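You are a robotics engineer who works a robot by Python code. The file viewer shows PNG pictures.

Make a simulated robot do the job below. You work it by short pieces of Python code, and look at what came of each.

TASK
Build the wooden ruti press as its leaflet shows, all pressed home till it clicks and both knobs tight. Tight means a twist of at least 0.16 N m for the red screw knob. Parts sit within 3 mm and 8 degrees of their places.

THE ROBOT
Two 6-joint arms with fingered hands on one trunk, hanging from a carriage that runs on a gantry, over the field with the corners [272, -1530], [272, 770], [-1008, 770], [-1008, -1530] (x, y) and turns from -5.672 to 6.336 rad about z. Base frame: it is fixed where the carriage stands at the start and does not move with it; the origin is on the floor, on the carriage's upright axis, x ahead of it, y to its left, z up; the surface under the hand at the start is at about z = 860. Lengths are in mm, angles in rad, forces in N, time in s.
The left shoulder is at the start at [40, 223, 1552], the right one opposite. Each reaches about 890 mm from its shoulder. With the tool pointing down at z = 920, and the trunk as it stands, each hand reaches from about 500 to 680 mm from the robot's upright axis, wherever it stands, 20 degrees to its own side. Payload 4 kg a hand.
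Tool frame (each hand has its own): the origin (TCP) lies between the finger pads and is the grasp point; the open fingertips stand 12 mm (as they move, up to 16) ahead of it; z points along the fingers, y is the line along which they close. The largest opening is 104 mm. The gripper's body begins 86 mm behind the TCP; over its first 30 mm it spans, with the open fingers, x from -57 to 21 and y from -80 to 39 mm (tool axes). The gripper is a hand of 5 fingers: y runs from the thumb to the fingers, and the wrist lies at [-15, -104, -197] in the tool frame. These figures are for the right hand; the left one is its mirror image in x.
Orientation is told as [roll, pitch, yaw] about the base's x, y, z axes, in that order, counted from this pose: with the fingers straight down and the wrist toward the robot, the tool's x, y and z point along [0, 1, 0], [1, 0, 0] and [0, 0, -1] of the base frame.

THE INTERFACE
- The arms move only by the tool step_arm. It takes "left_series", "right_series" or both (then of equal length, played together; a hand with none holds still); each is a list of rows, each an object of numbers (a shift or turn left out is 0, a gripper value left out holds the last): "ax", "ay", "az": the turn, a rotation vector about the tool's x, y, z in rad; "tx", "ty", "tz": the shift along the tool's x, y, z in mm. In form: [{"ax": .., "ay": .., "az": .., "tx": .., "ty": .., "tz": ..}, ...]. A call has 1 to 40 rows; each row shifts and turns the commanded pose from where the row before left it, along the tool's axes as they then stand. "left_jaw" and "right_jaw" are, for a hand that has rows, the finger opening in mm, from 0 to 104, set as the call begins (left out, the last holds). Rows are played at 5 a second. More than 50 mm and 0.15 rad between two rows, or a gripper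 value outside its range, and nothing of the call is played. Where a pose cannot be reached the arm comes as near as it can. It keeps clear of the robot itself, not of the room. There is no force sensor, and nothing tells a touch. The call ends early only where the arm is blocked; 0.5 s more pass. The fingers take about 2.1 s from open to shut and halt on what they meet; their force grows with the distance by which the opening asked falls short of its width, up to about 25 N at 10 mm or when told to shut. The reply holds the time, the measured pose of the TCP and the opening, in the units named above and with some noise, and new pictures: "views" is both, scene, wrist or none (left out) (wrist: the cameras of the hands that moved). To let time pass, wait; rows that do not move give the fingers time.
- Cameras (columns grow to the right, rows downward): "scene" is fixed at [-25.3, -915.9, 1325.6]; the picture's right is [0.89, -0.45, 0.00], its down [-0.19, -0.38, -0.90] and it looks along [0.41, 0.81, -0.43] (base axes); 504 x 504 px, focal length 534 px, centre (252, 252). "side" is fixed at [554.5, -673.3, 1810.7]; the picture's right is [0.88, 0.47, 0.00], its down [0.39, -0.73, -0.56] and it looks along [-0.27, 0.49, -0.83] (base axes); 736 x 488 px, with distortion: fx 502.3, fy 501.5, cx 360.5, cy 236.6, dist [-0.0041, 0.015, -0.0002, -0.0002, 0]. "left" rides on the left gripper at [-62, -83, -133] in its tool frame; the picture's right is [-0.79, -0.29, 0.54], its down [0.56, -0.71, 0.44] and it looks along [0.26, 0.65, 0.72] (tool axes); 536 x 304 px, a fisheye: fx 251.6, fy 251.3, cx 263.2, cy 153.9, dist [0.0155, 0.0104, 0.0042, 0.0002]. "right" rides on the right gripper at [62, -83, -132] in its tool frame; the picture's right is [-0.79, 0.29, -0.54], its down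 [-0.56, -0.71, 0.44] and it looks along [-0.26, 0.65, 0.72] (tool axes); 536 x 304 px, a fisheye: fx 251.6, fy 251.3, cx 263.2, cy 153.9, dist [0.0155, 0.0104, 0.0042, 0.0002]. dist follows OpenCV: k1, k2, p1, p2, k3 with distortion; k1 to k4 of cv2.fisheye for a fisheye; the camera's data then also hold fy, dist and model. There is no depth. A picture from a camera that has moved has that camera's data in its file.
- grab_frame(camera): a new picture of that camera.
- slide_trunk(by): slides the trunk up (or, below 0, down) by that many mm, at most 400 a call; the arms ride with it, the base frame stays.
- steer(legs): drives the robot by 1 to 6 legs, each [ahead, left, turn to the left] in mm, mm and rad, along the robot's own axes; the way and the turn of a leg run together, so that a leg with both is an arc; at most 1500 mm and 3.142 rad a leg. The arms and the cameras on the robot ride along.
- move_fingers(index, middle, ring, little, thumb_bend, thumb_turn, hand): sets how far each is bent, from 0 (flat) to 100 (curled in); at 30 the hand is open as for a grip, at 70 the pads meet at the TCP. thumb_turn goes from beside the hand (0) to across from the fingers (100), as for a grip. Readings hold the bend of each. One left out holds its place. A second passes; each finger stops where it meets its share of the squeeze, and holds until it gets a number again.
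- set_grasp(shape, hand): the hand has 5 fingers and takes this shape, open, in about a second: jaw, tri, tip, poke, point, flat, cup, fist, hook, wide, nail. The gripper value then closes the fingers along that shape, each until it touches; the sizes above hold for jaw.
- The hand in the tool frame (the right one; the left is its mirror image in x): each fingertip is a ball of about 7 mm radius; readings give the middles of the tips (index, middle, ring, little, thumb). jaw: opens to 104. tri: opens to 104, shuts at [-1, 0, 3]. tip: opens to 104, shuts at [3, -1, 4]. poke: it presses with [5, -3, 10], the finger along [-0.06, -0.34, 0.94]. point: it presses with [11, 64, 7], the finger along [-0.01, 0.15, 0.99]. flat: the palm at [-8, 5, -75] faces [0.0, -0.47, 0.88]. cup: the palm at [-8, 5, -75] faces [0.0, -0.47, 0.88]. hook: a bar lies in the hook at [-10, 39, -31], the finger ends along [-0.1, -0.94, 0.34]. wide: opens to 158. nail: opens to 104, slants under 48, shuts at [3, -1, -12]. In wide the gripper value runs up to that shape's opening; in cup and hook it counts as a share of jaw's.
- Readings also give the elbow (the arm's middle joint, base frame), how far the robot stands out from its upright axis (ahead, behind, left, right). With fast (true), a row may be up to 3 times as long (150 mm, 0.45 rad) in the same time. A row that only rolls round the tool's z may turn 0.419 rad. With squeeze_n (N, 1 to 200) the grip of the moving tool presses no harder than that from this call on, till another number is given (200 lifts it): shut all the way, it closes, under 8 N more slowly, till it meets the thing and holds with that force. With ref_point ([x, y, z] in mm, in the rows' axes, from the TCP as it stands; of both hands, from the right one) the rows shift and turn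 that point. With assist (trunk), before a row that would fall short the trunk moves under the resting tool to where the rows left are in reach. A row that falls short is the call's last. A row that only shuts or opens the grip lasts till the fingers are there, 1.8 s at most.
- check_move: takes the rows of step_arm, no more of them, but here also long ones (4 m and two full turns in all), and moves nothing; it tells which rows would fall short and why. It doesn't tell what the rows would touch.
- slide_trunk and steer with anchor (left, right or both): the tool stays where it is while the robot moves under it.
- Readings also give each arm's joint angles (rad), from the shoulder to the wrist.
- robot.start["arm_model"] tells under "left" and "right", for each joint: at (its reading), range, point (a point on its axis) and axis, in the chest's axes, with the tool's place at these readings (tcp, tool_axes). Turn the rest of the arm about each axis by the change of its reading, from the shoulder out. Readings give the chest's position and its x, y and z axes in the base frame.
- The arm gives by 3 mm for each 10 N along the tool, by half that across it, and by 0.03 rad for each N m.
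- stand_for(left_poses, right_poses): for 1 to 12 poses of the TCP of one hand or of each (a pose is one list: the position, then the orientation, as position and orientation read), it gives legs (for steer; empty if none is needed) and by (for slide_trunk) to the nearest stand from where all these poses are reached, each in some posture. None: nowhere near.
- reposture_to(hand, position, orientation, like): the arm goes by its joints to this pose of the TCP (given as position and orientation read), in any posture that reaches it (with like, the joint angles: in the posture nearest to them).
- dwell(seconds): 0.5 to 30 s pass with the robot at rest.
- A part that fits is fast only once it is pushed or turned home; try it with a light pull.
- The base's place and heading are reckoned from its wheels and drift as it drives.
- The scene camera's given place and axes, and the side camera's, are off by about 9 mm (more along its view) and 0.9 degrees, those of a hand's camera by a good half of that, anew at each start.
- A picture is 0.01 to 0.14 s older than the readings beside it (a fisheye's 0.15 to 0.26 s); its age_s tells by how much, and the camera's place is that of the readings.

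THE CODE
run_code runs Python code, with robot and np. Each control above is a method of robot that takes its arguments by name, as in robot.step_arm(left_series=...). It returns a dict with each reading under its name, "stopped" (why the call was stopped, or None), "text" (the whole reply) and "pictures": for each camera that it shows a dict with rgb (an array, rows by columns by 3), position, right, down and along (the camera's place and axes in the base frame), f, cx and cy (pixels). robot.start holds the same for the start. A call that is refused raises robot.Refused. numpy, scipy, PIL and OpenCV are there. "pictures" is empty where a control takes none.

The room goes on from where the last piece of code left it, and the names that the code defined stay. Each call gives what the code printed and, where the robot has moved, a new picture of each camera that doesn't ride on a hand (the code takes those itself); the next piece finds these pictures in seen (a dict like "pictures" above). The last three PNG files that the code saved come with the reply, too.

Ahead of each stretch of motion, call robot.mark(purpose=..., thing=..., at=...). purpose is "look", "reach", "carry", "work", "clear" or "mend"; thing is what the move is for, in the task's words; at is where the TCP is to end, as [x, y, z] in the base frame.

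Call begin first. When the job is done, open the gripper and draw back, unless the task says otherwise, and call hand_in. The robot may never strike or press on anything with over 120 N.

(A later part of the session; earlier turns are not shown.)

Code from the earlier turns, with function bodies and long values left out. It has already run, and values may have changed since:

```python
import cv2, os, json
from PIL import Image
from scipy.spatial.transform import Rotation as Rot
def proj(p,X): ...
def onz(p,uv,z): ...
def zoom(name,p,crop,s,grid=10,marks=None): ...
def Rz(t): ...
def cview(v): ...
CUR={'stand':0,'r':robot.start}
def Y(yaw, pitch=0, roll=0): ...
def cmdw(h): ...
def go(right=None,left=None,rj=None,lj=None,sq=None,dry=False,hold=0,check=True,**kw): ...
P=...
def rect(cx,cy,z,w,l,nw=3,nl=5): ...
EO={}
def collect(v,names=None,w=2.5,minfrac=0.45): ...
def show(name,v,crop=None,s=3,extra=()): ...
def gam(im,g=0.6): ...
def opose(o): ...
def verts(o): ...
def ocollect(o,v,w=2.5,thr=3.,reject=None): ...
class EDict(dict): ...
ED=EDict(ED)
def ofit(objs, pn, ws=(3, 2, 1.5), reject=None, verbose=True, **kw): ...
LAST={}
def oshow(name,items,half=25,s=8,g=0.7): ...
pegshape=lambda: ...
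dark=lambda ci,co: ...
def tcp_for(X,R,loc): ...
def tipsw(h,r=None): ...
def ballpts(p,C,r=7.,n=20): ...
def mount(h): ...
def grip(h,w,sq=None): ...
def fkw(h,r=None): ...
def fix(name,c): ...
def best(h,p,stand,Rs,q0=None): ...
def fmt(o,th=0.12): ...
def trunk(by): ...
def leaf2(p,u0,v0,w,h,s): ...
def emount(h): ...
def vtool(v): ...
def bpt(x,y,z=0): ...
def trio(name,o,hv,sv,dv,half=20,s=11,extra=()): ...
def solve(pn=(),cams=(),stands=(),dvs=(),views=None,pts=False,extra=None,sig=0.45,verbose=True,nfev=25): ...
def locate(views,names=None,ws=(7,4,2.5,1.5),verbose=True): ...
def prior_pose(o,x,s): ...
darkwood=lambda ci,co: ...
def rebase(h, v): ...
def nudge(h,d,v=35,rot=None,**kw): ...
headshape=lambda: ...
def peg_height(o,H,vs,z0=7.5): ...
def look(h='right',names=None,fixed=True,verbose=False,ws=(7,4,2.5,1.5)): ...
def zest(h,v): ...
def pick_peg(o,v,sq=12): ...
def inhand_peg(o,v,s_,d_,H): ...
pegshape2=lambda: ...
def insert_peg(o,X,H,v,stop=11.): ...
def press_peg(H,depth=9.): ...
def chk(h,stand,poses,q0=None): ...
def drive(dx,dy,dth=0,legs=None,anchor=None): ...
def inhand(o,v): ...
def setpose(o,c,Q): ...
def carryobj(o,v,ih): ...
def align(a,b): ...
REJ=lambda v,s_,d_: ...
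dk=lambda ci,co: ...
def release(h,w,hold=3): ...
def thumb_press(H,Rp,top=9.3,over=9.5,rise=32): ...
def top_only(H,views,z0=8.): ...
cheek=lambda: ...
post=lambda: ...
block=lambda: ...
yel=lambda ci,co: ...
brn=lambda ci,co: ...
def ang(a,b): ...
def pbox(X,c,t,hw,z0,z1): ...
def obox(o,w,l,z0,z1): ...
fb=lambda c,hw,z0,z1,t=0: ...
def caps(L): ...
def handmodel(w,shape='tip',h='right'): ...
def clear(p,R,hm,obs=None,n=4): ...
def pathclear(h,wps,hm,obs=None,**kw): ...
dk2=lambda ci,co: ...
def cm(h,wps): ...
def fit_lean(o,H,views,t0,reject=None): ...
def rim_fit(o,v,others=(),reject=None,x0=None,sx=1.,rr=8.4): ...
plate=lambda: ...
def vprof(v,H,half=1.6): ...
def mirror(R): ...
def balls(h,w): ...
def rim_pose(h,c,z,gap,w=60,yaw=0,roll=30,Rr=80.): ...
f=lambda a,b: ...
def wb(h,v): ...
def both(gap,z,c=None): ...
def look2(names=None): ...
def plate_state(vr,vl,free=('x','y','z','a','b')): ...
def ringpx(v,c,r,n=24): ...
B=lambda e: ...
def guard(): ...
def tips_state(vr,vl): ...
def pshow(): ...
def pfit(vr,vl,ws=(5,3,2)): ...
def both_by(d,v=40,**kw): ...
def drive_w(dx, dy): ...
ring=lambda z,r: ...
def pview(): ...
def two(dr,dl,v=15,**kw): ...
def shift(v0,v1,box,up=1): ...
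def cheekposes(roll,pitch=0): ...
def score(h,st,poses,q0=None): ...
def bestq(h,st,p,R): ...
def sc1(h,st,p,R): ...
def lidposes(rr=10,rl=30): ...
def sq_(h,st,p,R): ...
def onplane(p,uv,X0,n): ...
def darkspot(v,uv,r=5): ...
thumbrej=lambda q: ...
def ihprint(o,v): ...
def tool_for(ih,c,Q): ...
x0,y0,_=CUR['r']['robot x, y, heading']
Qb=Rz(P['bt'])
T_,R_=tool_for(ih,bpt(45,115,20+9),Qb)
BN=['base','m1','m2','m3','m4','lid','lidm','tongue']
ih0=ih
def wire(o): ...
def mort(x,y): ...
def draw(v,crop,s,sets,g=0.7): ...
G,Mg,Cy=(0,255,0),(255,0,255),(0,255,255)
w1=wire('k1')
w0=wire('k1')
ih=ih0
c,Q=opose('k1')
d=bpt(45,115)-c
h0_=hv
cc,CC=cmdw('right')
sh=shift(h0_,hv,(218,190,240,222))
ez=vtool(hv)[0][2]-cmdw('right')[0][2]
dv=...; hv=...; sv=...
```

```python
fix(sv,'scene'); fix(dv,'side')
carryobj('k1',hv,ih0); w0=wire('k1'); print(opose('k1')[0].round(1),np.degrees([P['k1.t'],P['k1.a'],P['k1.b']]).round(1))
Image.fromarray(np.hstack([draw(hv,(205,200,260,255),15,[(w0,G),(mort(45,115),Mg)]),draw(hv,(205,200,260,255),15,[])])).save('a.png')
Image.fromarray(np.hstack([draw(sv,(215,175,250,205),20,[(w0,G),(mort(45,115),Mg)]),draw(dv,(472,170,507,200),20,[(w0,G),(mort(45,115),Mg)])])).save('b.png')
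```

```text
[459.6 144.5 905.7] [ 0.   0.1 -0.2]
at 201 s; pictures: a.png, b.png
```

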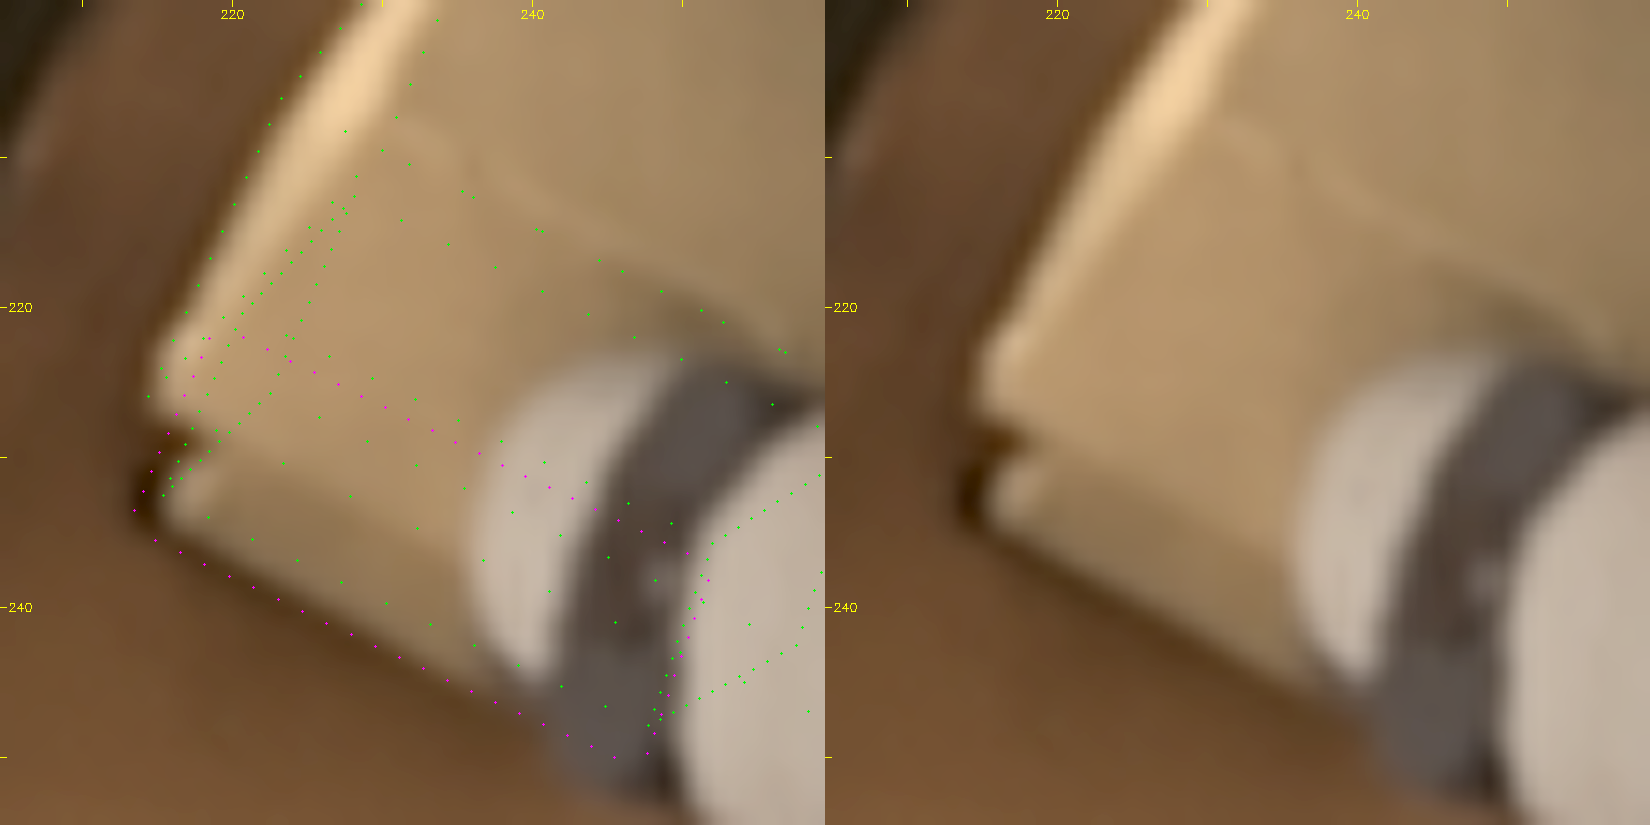

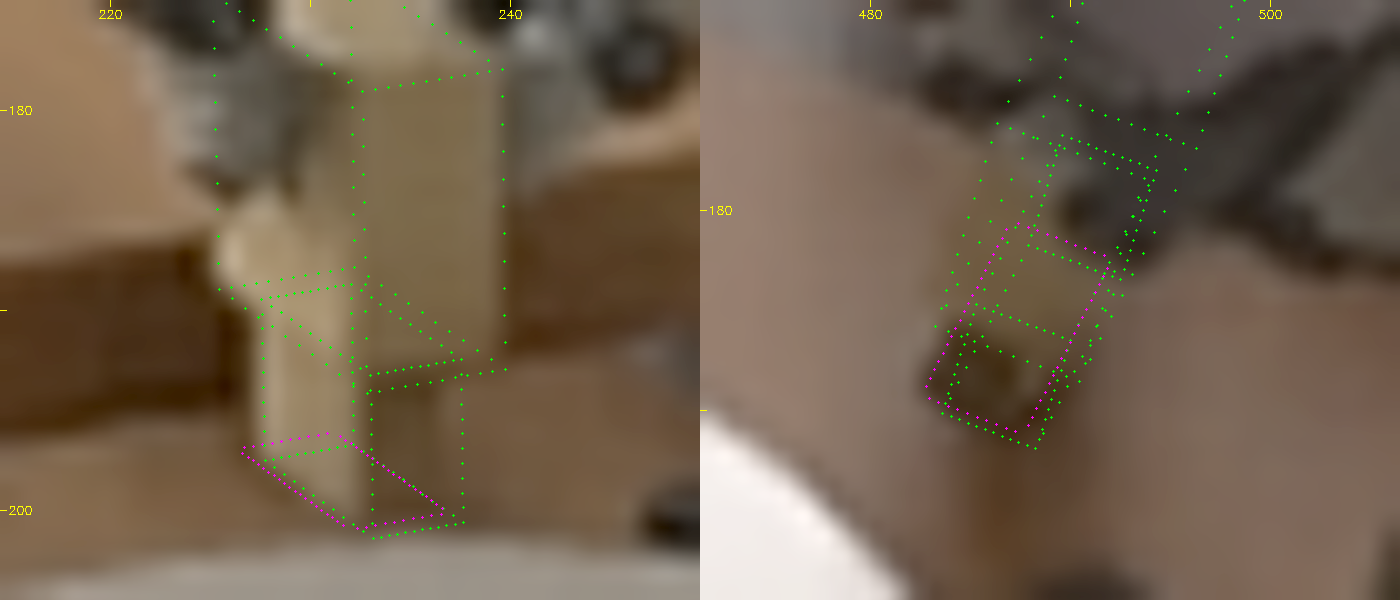

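```python
robot.mark(purpose='mend',thing='yellow cheek',at=bpt(45,115,30).round().tolist())
nudge('right',[0,1.3,8],15)
hv,sv,dv=look('right',BN)
carryobj('k1',hv,ih0); w0=wire('k1'); print(opose('k1')[0].round(1),np.degrees([P['k1.t'],P['k1.a'],P['k1.b']]).round(1))
Image.fromarray(np.hstack([draw(hv,(205,180,285,255),11,[(w0,G),(mort(45,115),Mg)]),draw(hv,(205,200,260,255),15,[])])).save('a.png')
Image.fromarray(np.hstack([draw(sv,(215,175,250,205),20,[(w0,G),(mort(45,115),Mg)]),draw(dv,(472,170,507,200),20,[(w0,G),(mort(45,115),Mg)])])).save('b.png')
```

```text
r t=201.8 pos [459.5 145.5 937.9] err [-0.1 -1.8  0. ] roterr [ 0.08  0.11 -0.01] w 12.5 chest 1622
R82 edges 79 tool [459.  144.7 936.5] err [-1.  -2.1 -1.4] rot [ 0.01  0.1  -0.02] DV [ 0.5 -0.8 -0.9]
[457.  144.3 906.9] [0.1 0.  0.1]
at 202 s; pictures: scene, side, a.png, b.png
```

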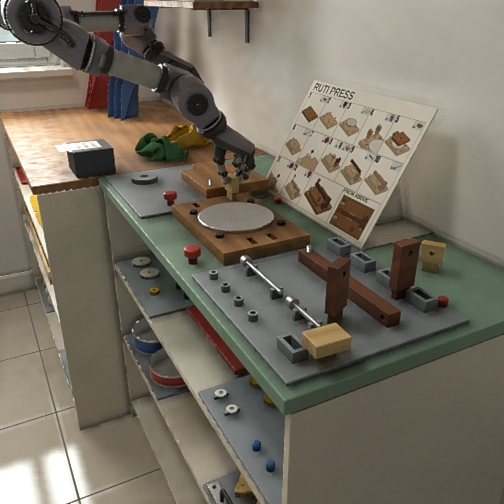

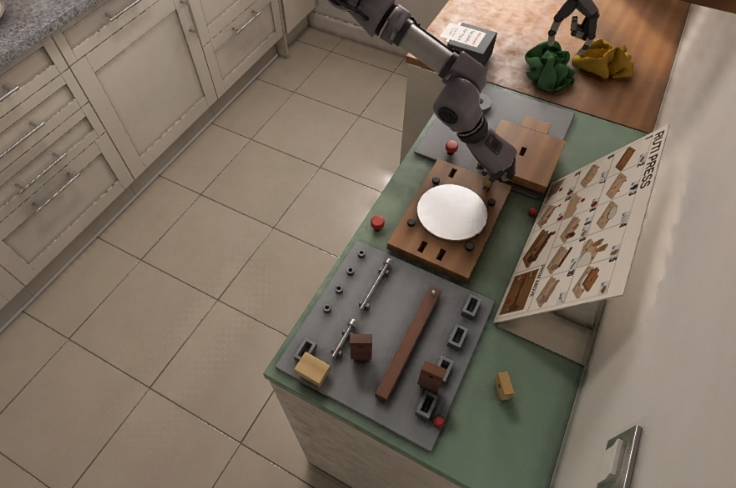

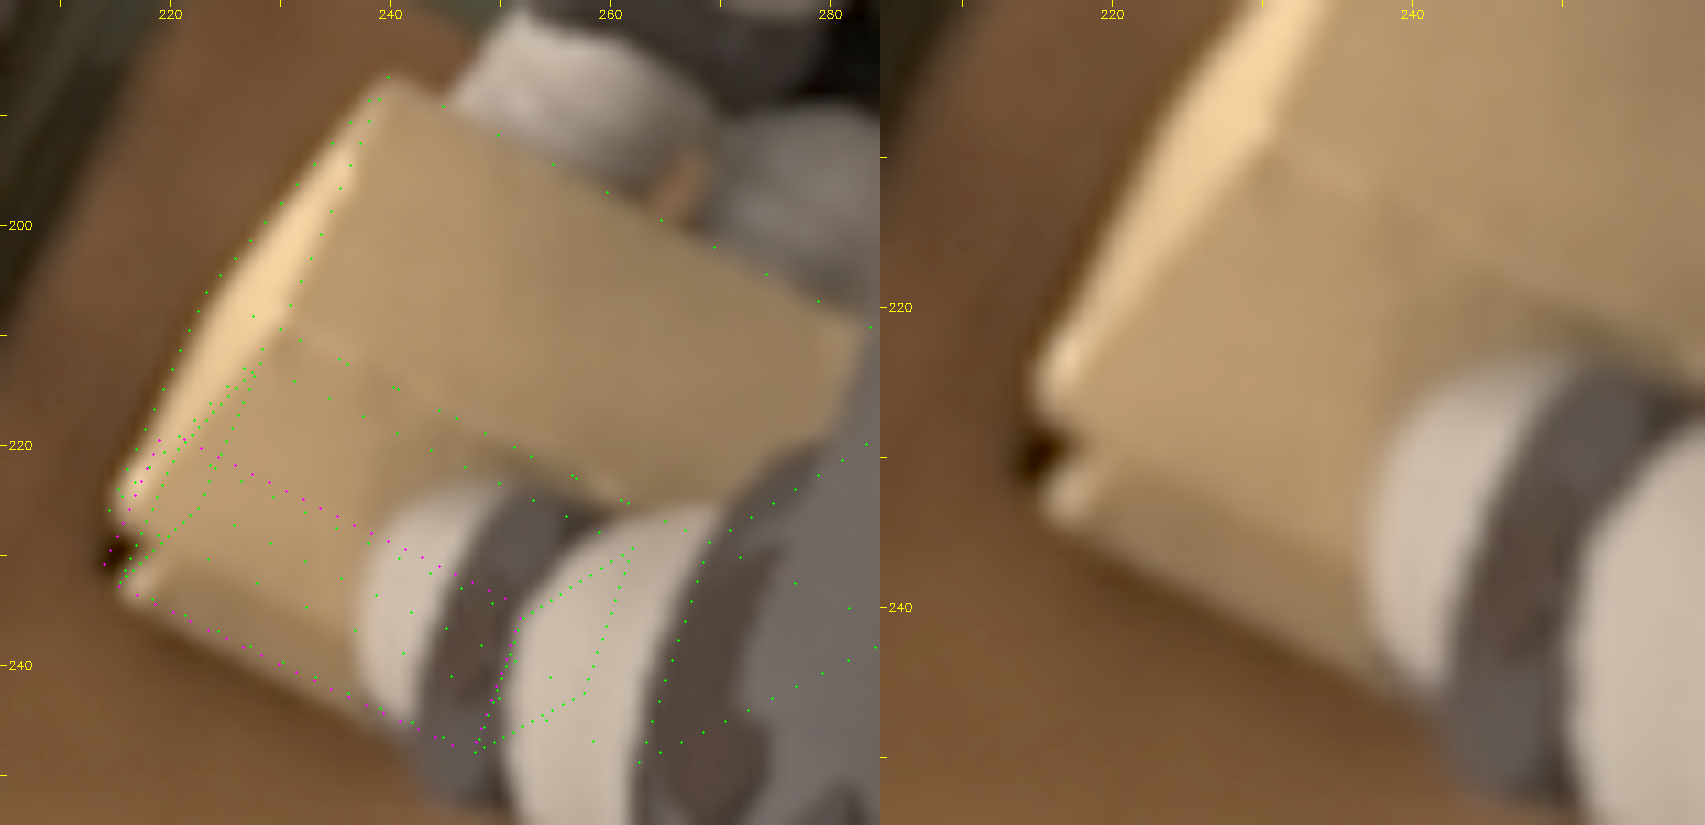

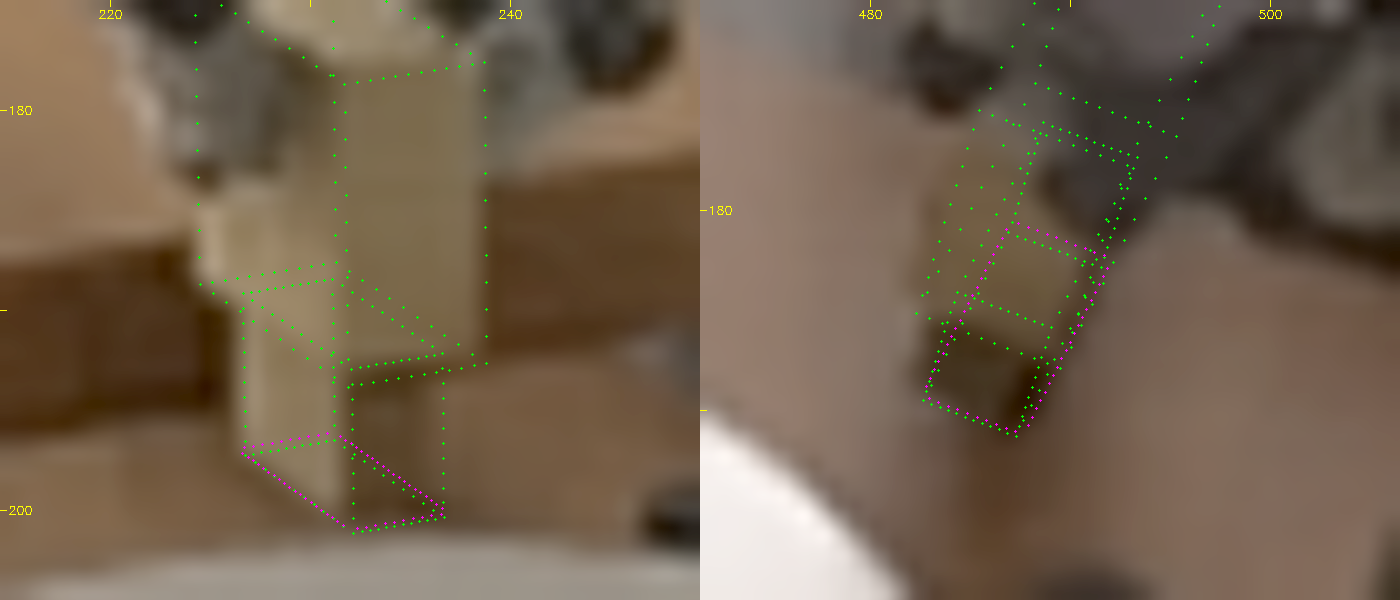

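```python
def inner_edges(o,v,specs,w=2.0,pol=0):
    # specs: (box index, corner i, corner j, from, to, n)
    def fn():
        Vs=verts(o); X=[];T=[]
        for b,i,j,f0,f1,n in specs:
            a,c=Vs[b][i],Vs[b][j]; t=np.linspace(f0,f1,n)[:,None]; X.append(a+t*(c-a)); T.append(np.tile((c-a)/np.linalg.norm(c-a),(n,1)))
        return np.vstack(X),np.vstack(T)
    return fn
gp=vtool(hv)[0]+vtool(hv)[1]@(ih0[0]+ih0[1]@[0,0,27])
def grip_prior(o,gp,loc,s=(0.5,0.4,0.4)):
    return lambda:((lambda cq:cq[0]+cq[1]@loc)(opose(o))-gp)/np.array(s)
pri=grip_prior('k1',gp,np.array([0,0,27.]))
P['k1.b']=0.03; P['k1.x']-=0.8
ofit({'k1':[hv,sv]},['k1.'+k for k in 'xyztab'],ws=(3,2,1.5),reject={hv:thumbrej},extra=pri)
ih=ihprint('k1',hv); c,Q=opose('k1'); print('tenon end',(c+Q@[0,0,-20]-bpt(45,115)).round(2))
print('corner',onz(cview(hv),np.array([215.0,233.9]),887.5)-bpt(45-6,115+15))
Image.fromarray(draw(hv,(205,180,285,255),13,[(wire('k1'),G),(mort(45,115),Mg)])).save('a.png')
```

```text
n 51 med px 0.08 k1.x=456.2(0.18) k1.y=143.8(0.1) k1.z=906.8(0.33) k1.t=-0.0321(0.013) k1.a=-0.022(0.0069) k1.b=0.0308(0.0056)
{'k1@R82': 31, 'k1@S82': 11}
in hand [-4.9 -2.9 29.3] pose [456.2 143.8 906.8] [-1.8 -1.3  1.8]
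tenon end [-1.61 -1.82 -0.43]
corner [-1.45  -1.304  0.273]
at 202 s; pictures: a.png
```

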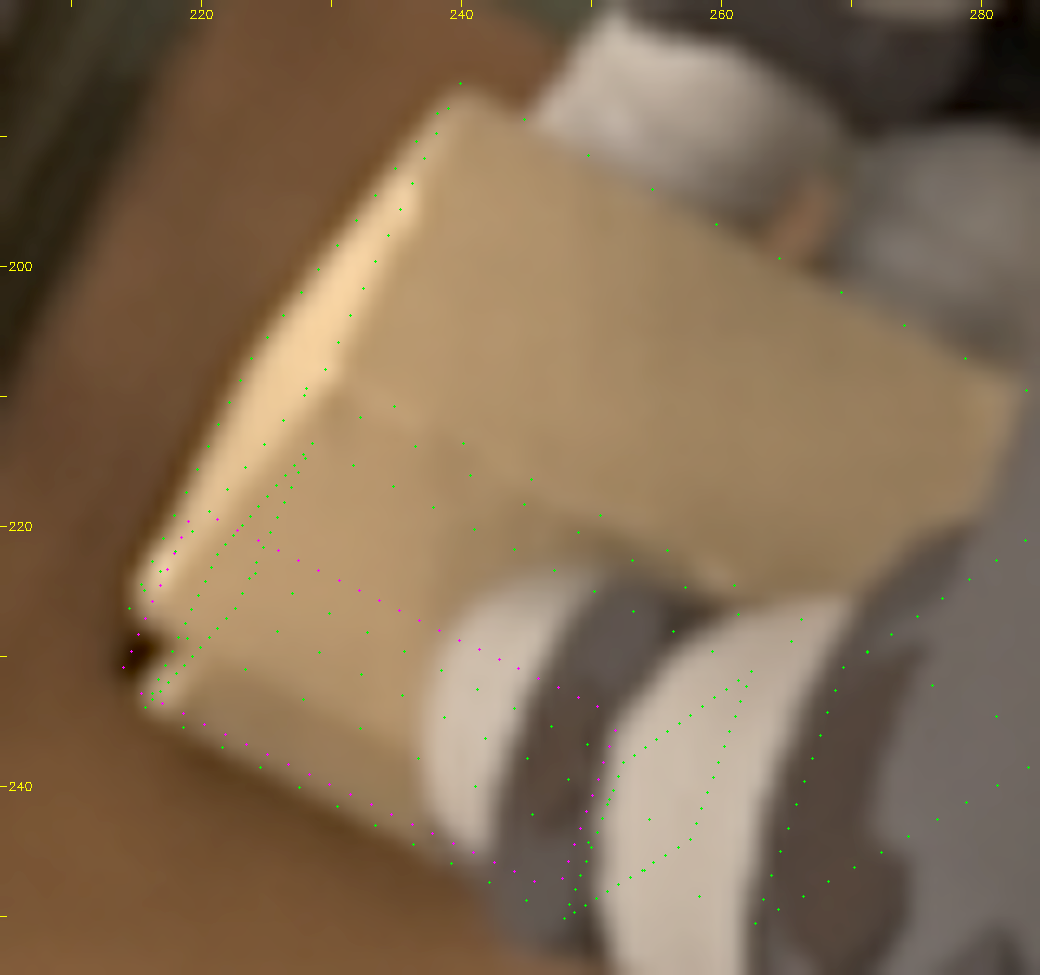

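```python
def about(h,pt,rv,d):
    # commanded pose turned by rv about the world point pt, then shifted by d
    c,C=cmdw(h); Q=Rot.from_rotvec(rv).as_matrix(); return np.asarray(pt)+Q@(c-pt)+np.asarray(d,float),Q@C
end=c+Q@[0,0,-20]
T_,R_=about('right',end,np.radians([0.5,-1.5,0]),[1.6,1.6,1.8])
go(right=[(T_,R_,10)])
hv,sv,dv=look('right',BN)
carryobj('k1',hv,ih); c,Q=opose('k1'); print('tenon end',(c+Q@[0,0,-20]-bpt(45,115)).round(2))
Image.fromarray(np.hstack([draw(hv,(205,200,260,255),15,[(wire('k1'),G),(mort(45,115),Mg)]),draw(hv,(205,200,260,255),15,[])])).save('a.png')
```

```text
r t=202.7 pos [459.6 145.1 939.9] err [-0.6 -2.8  0.1] roterr [ 0.11  0.12 -0.05] w 12.5 chest 1622
R83 edges 83 tool [459.4 146.1 940.1] err [-1.  -2.   0.3] rot [ 0.13 -0.01 -0.01] DV [0.5 0.5 0.6]
tenon end [0.22 0.11 3.1 ]
at 203 s; pictures: scene, side, a.png
```

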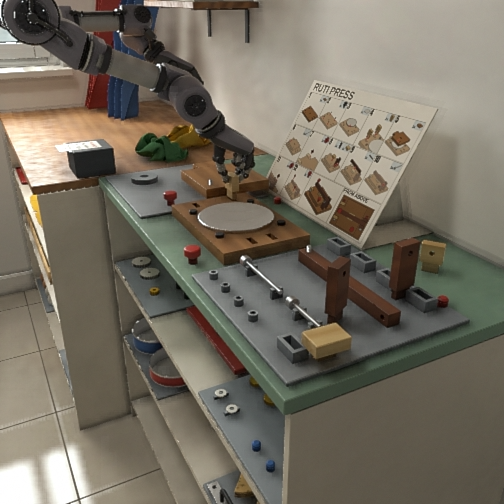

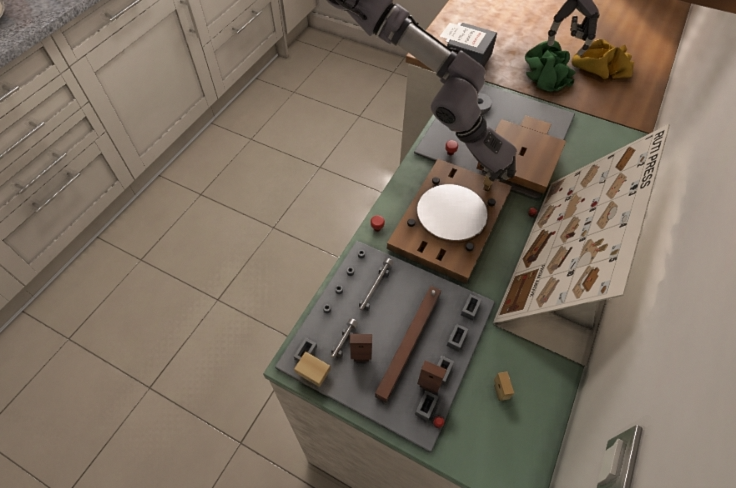

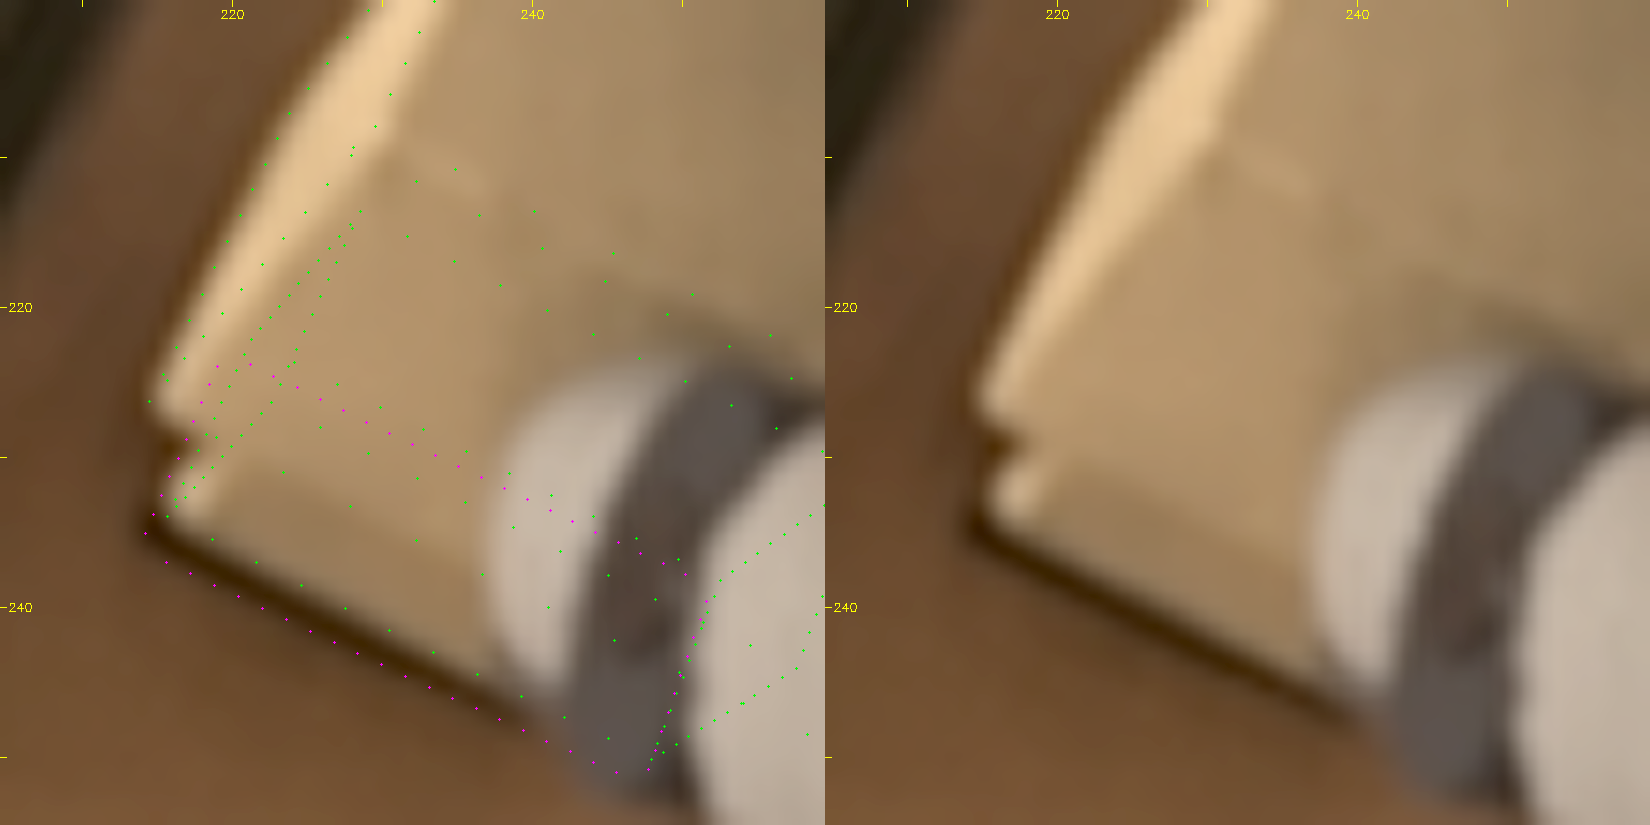

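```python
def pushdown(o,tgt,ih,first=8.5,over=8,BN_=None):
    global hv,sv,dv
    cc,CC=cmdw('right'); c,Q=opose(o); dz=tgt[2]-c[2]; e0=vtool(hv)[0]-cc
    go(right=[(cc+[0,0,-first],CC,12)])
    hv,sv,dv=look('right',BN_ or BN,fixed=False); ez=vtool(hv)[0][2]-cmdw('right')[0][2]-e0[2]; print('ez',ez)
    if ez<2.2:
        robot.mark(purpose='work',thing=NAME[o],at=(cc+[0,0,dz]).round().tolist())
        go(right=[(cc+[0,0,dz-over],CC,18)],sq=25)
    hv,sv,dv=look('right',BN_ or BN); carryobj(o,hv,ih); print('rigid estimate',(opose(o)[0]-tgt).round(1)); return ez<2.2
NAME={'k1':'yellow cheek','k2':'yellow cheek','o1':'dark post','o2':'dark post','g':'yellow block'}
ok=pushdown('k1',bpt(45,115),ih)
if ok: setpose('k1',bpt(45,115),Qb)
Image.fromarray(np.hstack([draw(hv,(205,180,285,255),10,[(wire('k1'),G),(mort(45,115),Mg)]),draw(sv,(215,175,250,205),25,[(wire('k1'),G)])])).save('a.png')
```

```text
r t=204.0 pos [459.9 147.9 933.5] err [-0.5 -0.2  2.2] roterr [ 0.11  0.01 -0.05] w 11.8 chest 1622
R84 edges 75 tool [459.3 146.8 932.6] err [-1.1 -1.2  1.3] rot [ 0.1  -0.06 -0.  ] DV [ 0.3 -0.4  0.2]
ez 0.9582481662187092
r t=205.7 pos [461.5 145.7 913. ] err [ 1.1 -2.4  4.3] roterr [ 0.17 -0.34 -0.08] w 9.7 chest 1622
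R85 edges 71 tool [460.2 146.6 912.4] err [ 0.1 -1.5  3.7] rot [ 0.18 -0.35 -0.13] DV [-1.1  0.4 -0.7]
rigid estimate [ 1.3  0.9 -4.6]
at 206 s; pictures: scene, side, a.png
```

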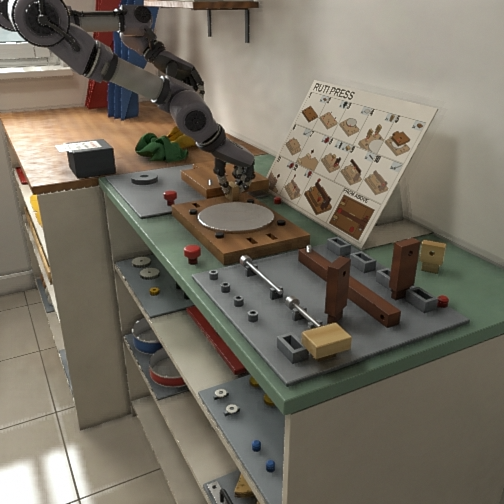

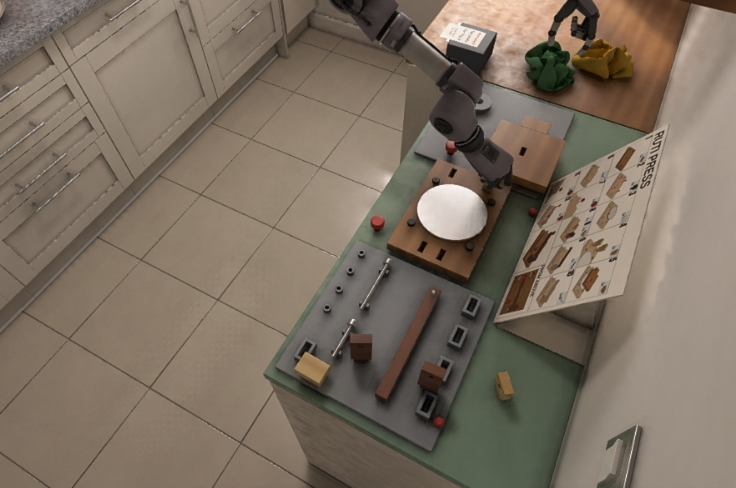

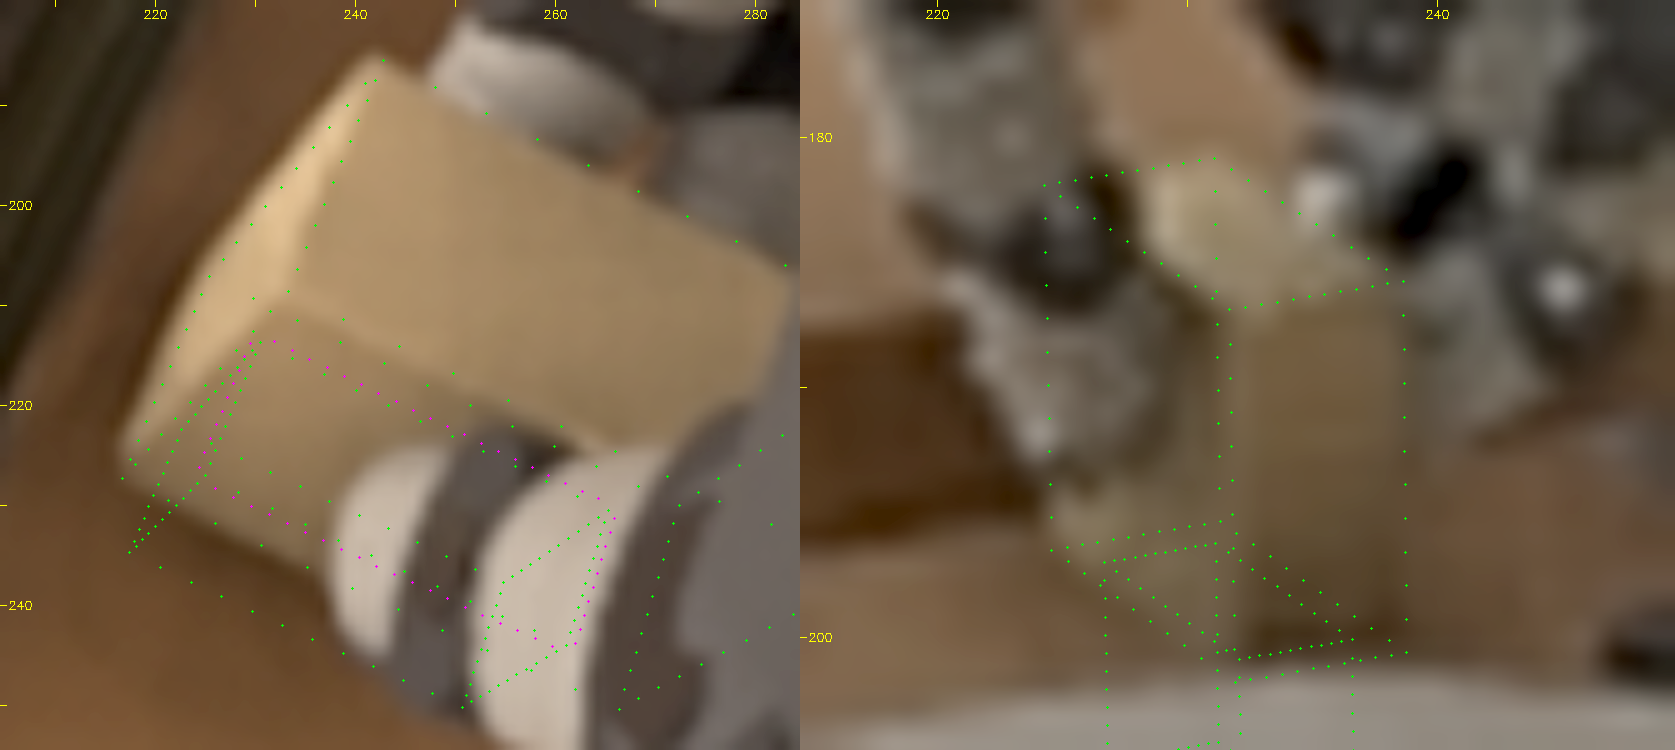

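```python
s1_,d1_,h1_=sv,dv,hv
nudge('right',[-1,0,-7.5],14)
hv,sv,dv=look('right',BN); print(CUR['r']['right_fingertips'])
print('scene shift',shift(s1_,sv,(228,183,238,202)),shift(s1_,sv,(231,196,240,202)))
Image.fromarray(np.hstack([draw(v,(215,175,250,205),20,[]) for v in (s1_,sv)])).save('a.png')
Image.fromarray(np.hstack([draw(v,(205,175,285,255),10,[(wire('k1'),G)]) for v in (h1_,hv)])).save('b.png')
```

```text
r t=206.6 pos [460.4 146.1 908.9] err [ 1.3 -2.   7.7] roterr [ 0.11 -0.57 -0.14] w 10.8 chest 1622
R86 edges 69 tool [460.4 146.3 908.9] err [ 1.3 -1.9  7.7] rot [ 0.16 -0.61 -0.21] DV [-0.1  0.7 -0.9]
[[6.6, 9.3, 3.1], [-10.2, 9.5, 3.1], [-26.7, -2.7, -66.3], [-43.3, -7.1, -70.2], [-0.4, -13.7, 2.2]]
scene shift [0.14 0.02 0.91 6.96] [0.07 0.02 1.05 0.14]
at 207 s; pictures: scene, side, a.png, b.png
```

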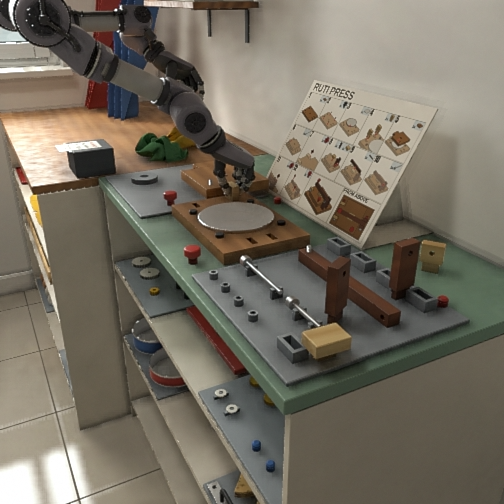

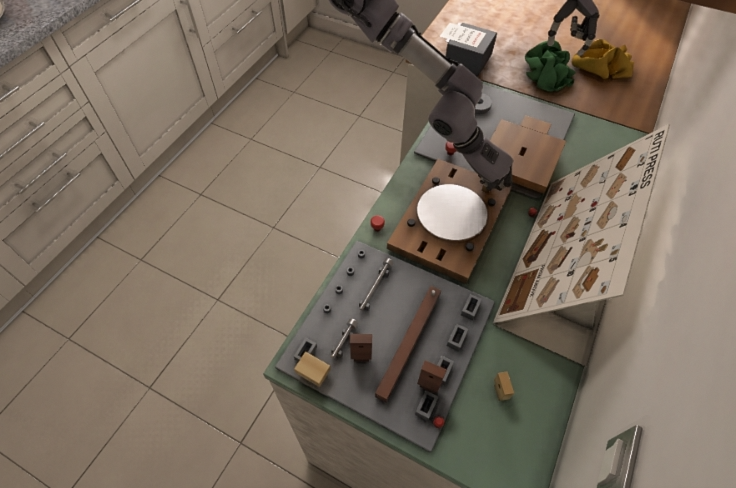

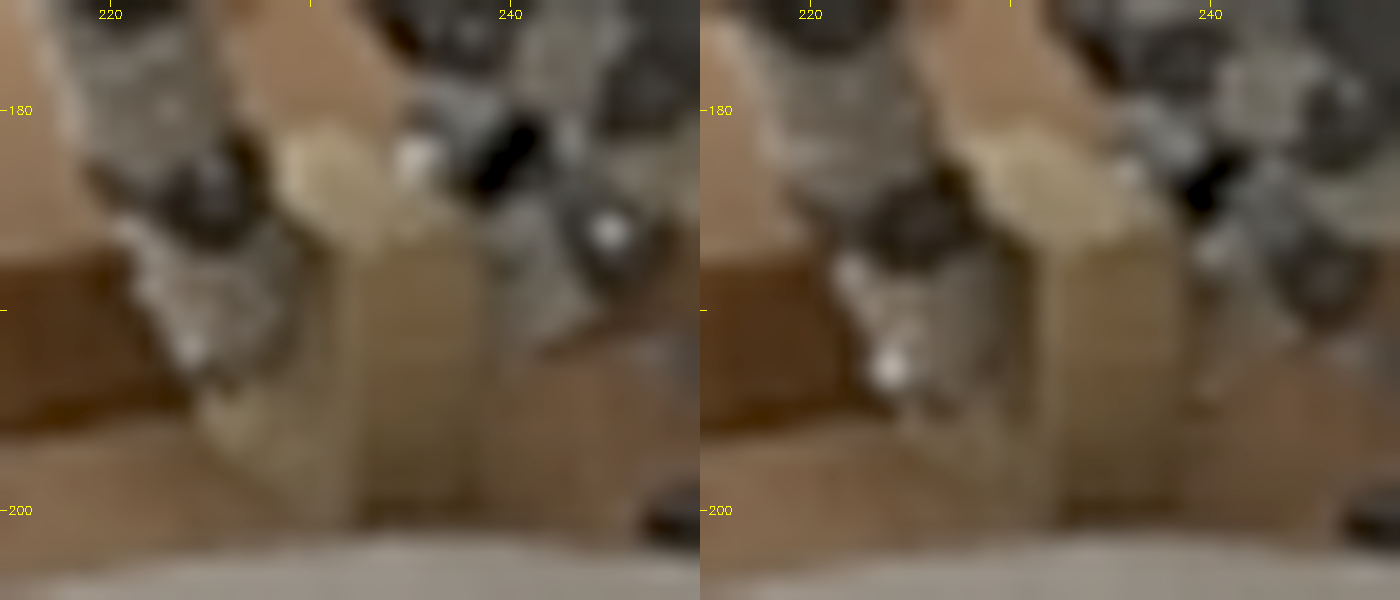

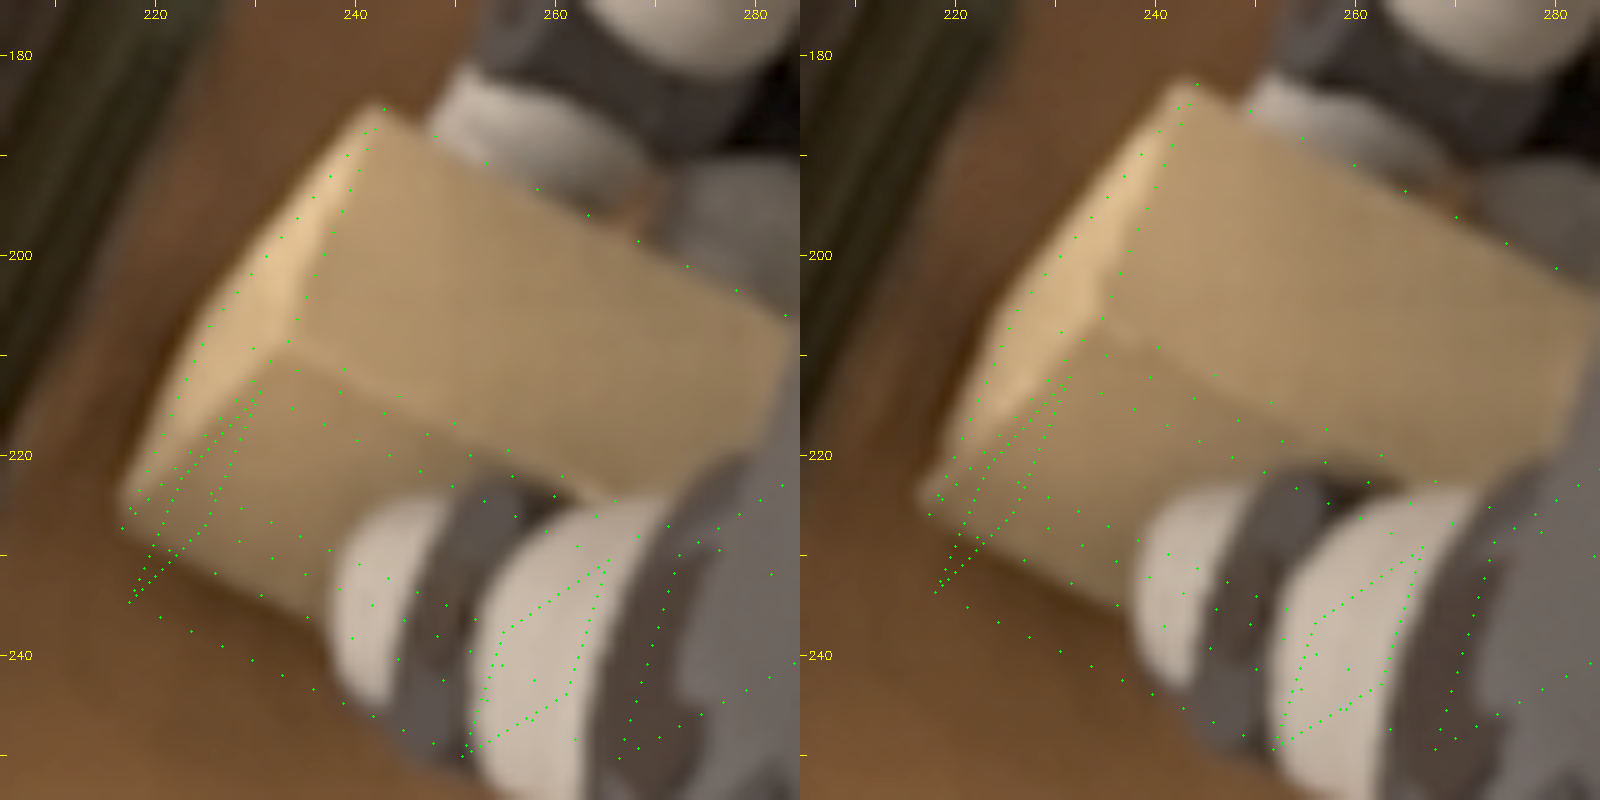

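```python
s2_=sv
nudge('right',[1,0,14.5],20)
hv,sv,dv=look('right',BN); print(CUR['r']['right_fingertips'])
print('scene shift',shift(s2_,sv,(228,183,238,202)),shift(s2_,sv,(231,196,240,202)))
Image.fromarray(np.hstack([draw(v,(215,175,250,205),20,[]) for v in (s2_,sv)])).save('a.png')
Image.fromarray(np.hstack([draw(v,(205,175,285,255),10,[(wire('k1'),G)]) for v in (hv,)])).save('b.png')
```

```text
r t=207.8 pos [456.4 146.8 914.5] err [-3.7 -1.3 -1.2] roterr [ 0.16 -0.11 -0.02] w 9.9 chest 1621
R87 edges 74 tool [456.1 147.8 911.9] err [-3.9 -0.6 -3.8] rot [ 0.07 -0.08 -0.01] DV [-0.4  0.8 -2.7]
[[6.6, 9.3, 3.1], [-9.9, 11.2, 2.8], [-26.7, -2.7, -66.3], [-43.3, -7.1, -70.2], [-1.1, -15.8, 2.0]]
scene shift [-0.51 -0.12  0.88  2.57] [ 0.05 -0.87  0.94 -4.03]
at 208 s; pictures: scene, side, a.png, b.png
```

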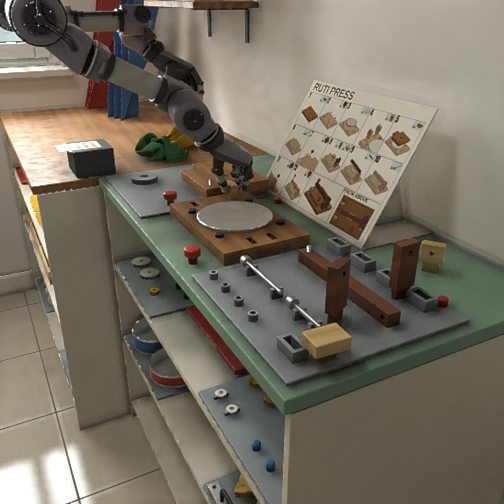

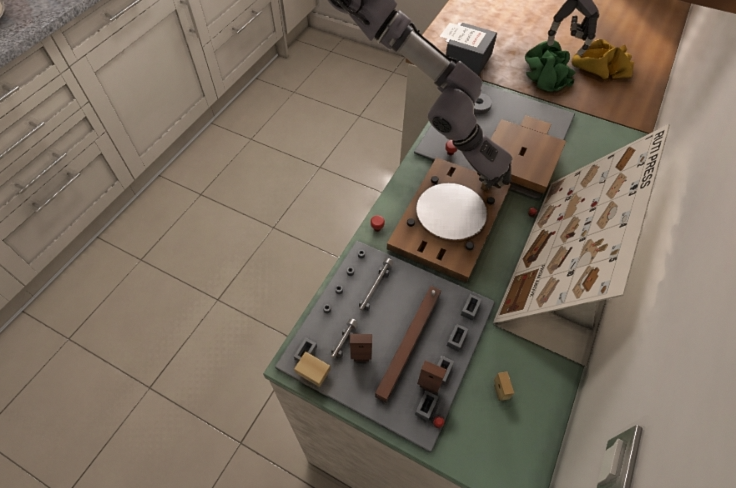

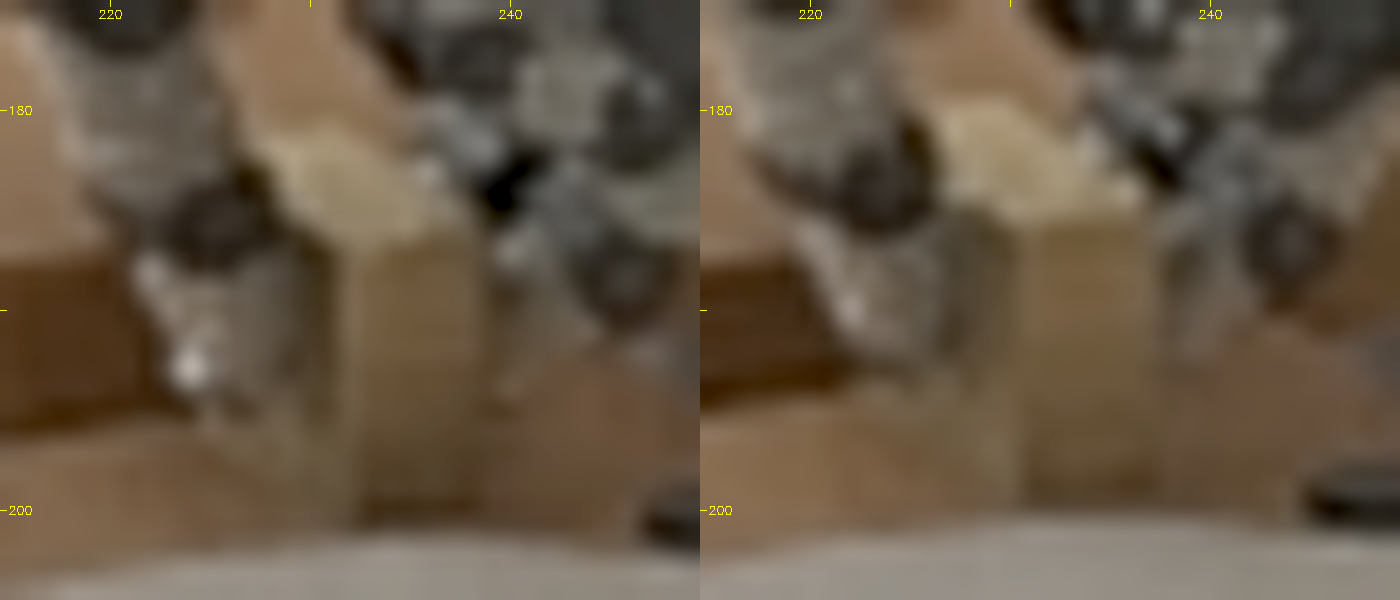

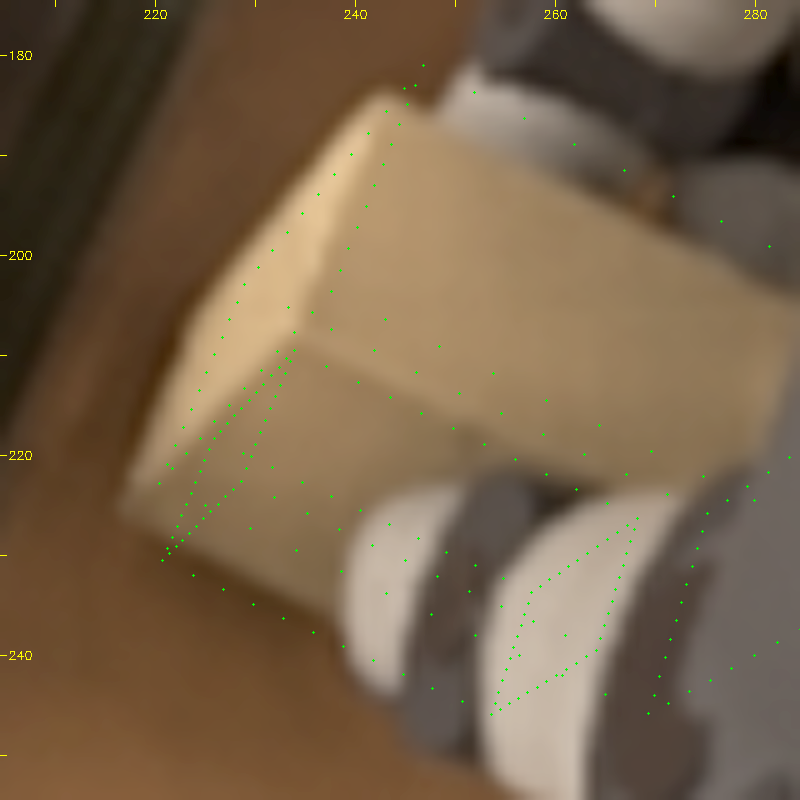

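```python
nudge('right',[0,0,-7.5],14)
robot.mark(purpose='clear',thing='yellow cheek',at=[470,100,1000])
release('right',42,hold=2)
c,C=cmdw('right')
# next: far cheek from a stand at (215,60); arrive in that arm posture already
c2,Q2=opose('k2'); Rk2=Y(np.degrees(P['k2.t']),0,8); Tk2=tcp_for(c2+[0,0,28],Rk2,[-1,0,4.5]); print(Tk2)
for st in ((220,40,0,1622),(240,60,0,1622),(250,80,0,1622),(250,120,0.1,1622),(260,150,0.2,1622),(230,40,0.,1622),(250,20,0,1622)): print(st,sq_('right',st,Tk2,Rk2))
go(right=[(c+[0,-3,55],C,90)])
hv,sv,dv=look('right',['lid','lidm','tongue'])
def refit_base(views,names=('base','m1','m2','m3')):
    keep={v:EO.get(v,[]) for v in views}
    for w in (4,2.5,1.5):
        for v in views: collect(v,list(names),w=w,minfrac=0.4)
        solve(['bx','by','bt'],views=list(views),verbose=w==1.5)
    print({v:{k:len(i) for k,i,e,n in EO[v]} for v in views})
    for v in views: LAST[v]=EO[v]; EO[v]=keep[v]
b_old=[P['bx'],P['by'],P['bt']]; print(b_old)
refit_base([sv,dv]); refit_base([hv,sv,dv]); show('b.png',hv,None,2,extra=[ED['base'][0]()[0],mort(-45,115)]);
```

```text
r t=208.6 pos [459.7 147.9 909.7] err [-0.3 -0.4  1.5] roterr [ 0.11 -0.34 -0.02] w 9.9 chest 1622
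r t=210.6 pos [458.3 146.8 909.6] err [-1.7 -1.5  0.6] roterr [ 0.11  0.12 -0.02] w 42.0 chest 1622
[ 648.768 -298.939  911.834]
(220, 40, 0, 1622) 0.28 [ 0.24  0.3   0.82  1.09 -0.89 -1.25]
(240, 60, 0, 1622) 0.31 [ 0.19  0.35  0.87  1.14 -0.9  -1.27]
(250, 80, 0, 1622) 0.29 [ 0.18  0.38  0.84  1.2  -0.91 -1.32]
(250, 120, 0.1, 1622) 0.24 [ 0.15  0.52  0.72  1.43 -0.9  -1.44]
(260, 150, 0.2, 1622) 0.18 [ 0.08  0.63  0.61  1.68 -0.9  -1.59]
(230, 40, 0.0, 1622) 0.32 [ 0.19  0.31  0.88  1.09 -0.89 -1.23]
(250, 20, 0, 1622) 0.37 [ 0.09  0.29  1.04  1.03 -0.88 -1.14]
r t=212.1 pos [457.6 142.2 966.2] err [-2.4 -3.1  2.2] roterr [ 0.11  0.12 -0.02] w 42.0 chest 1622
R88 edges 78 tool [459.5 143.8 963.8] err [-0.5 -2.  -0.2] rot [ 0.09 -0.02 -0.07] DV [ 0.6  0.7 -1.7]
[412.32172217357584, 30.15238677704194, 0.0012128021998099325]
n 202 med px 0.09 bx=411.2(0.12) by=30.9(0.18) bt=0.011(0.0012)
{'S88': {'base': 63, 'm1': 16, 'm2': 16, 'm3': 13}, 'D88': {'base': 59, 'm1': 16, 'm2': 16}}
n 214 med px 0.09 bx=411.0(0.098) by=31.0(0.15) bt=0.0114(0.00099)
{'R88': {'base': 12}, 'S88': {'base': 63, 'm1': 16, 'm2': 16, 'm3': 13}, 'D88': {'base': 59, 'm1': 16, 'm2': 16}}
at 212 s; pictures: scene, side, b.png
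```

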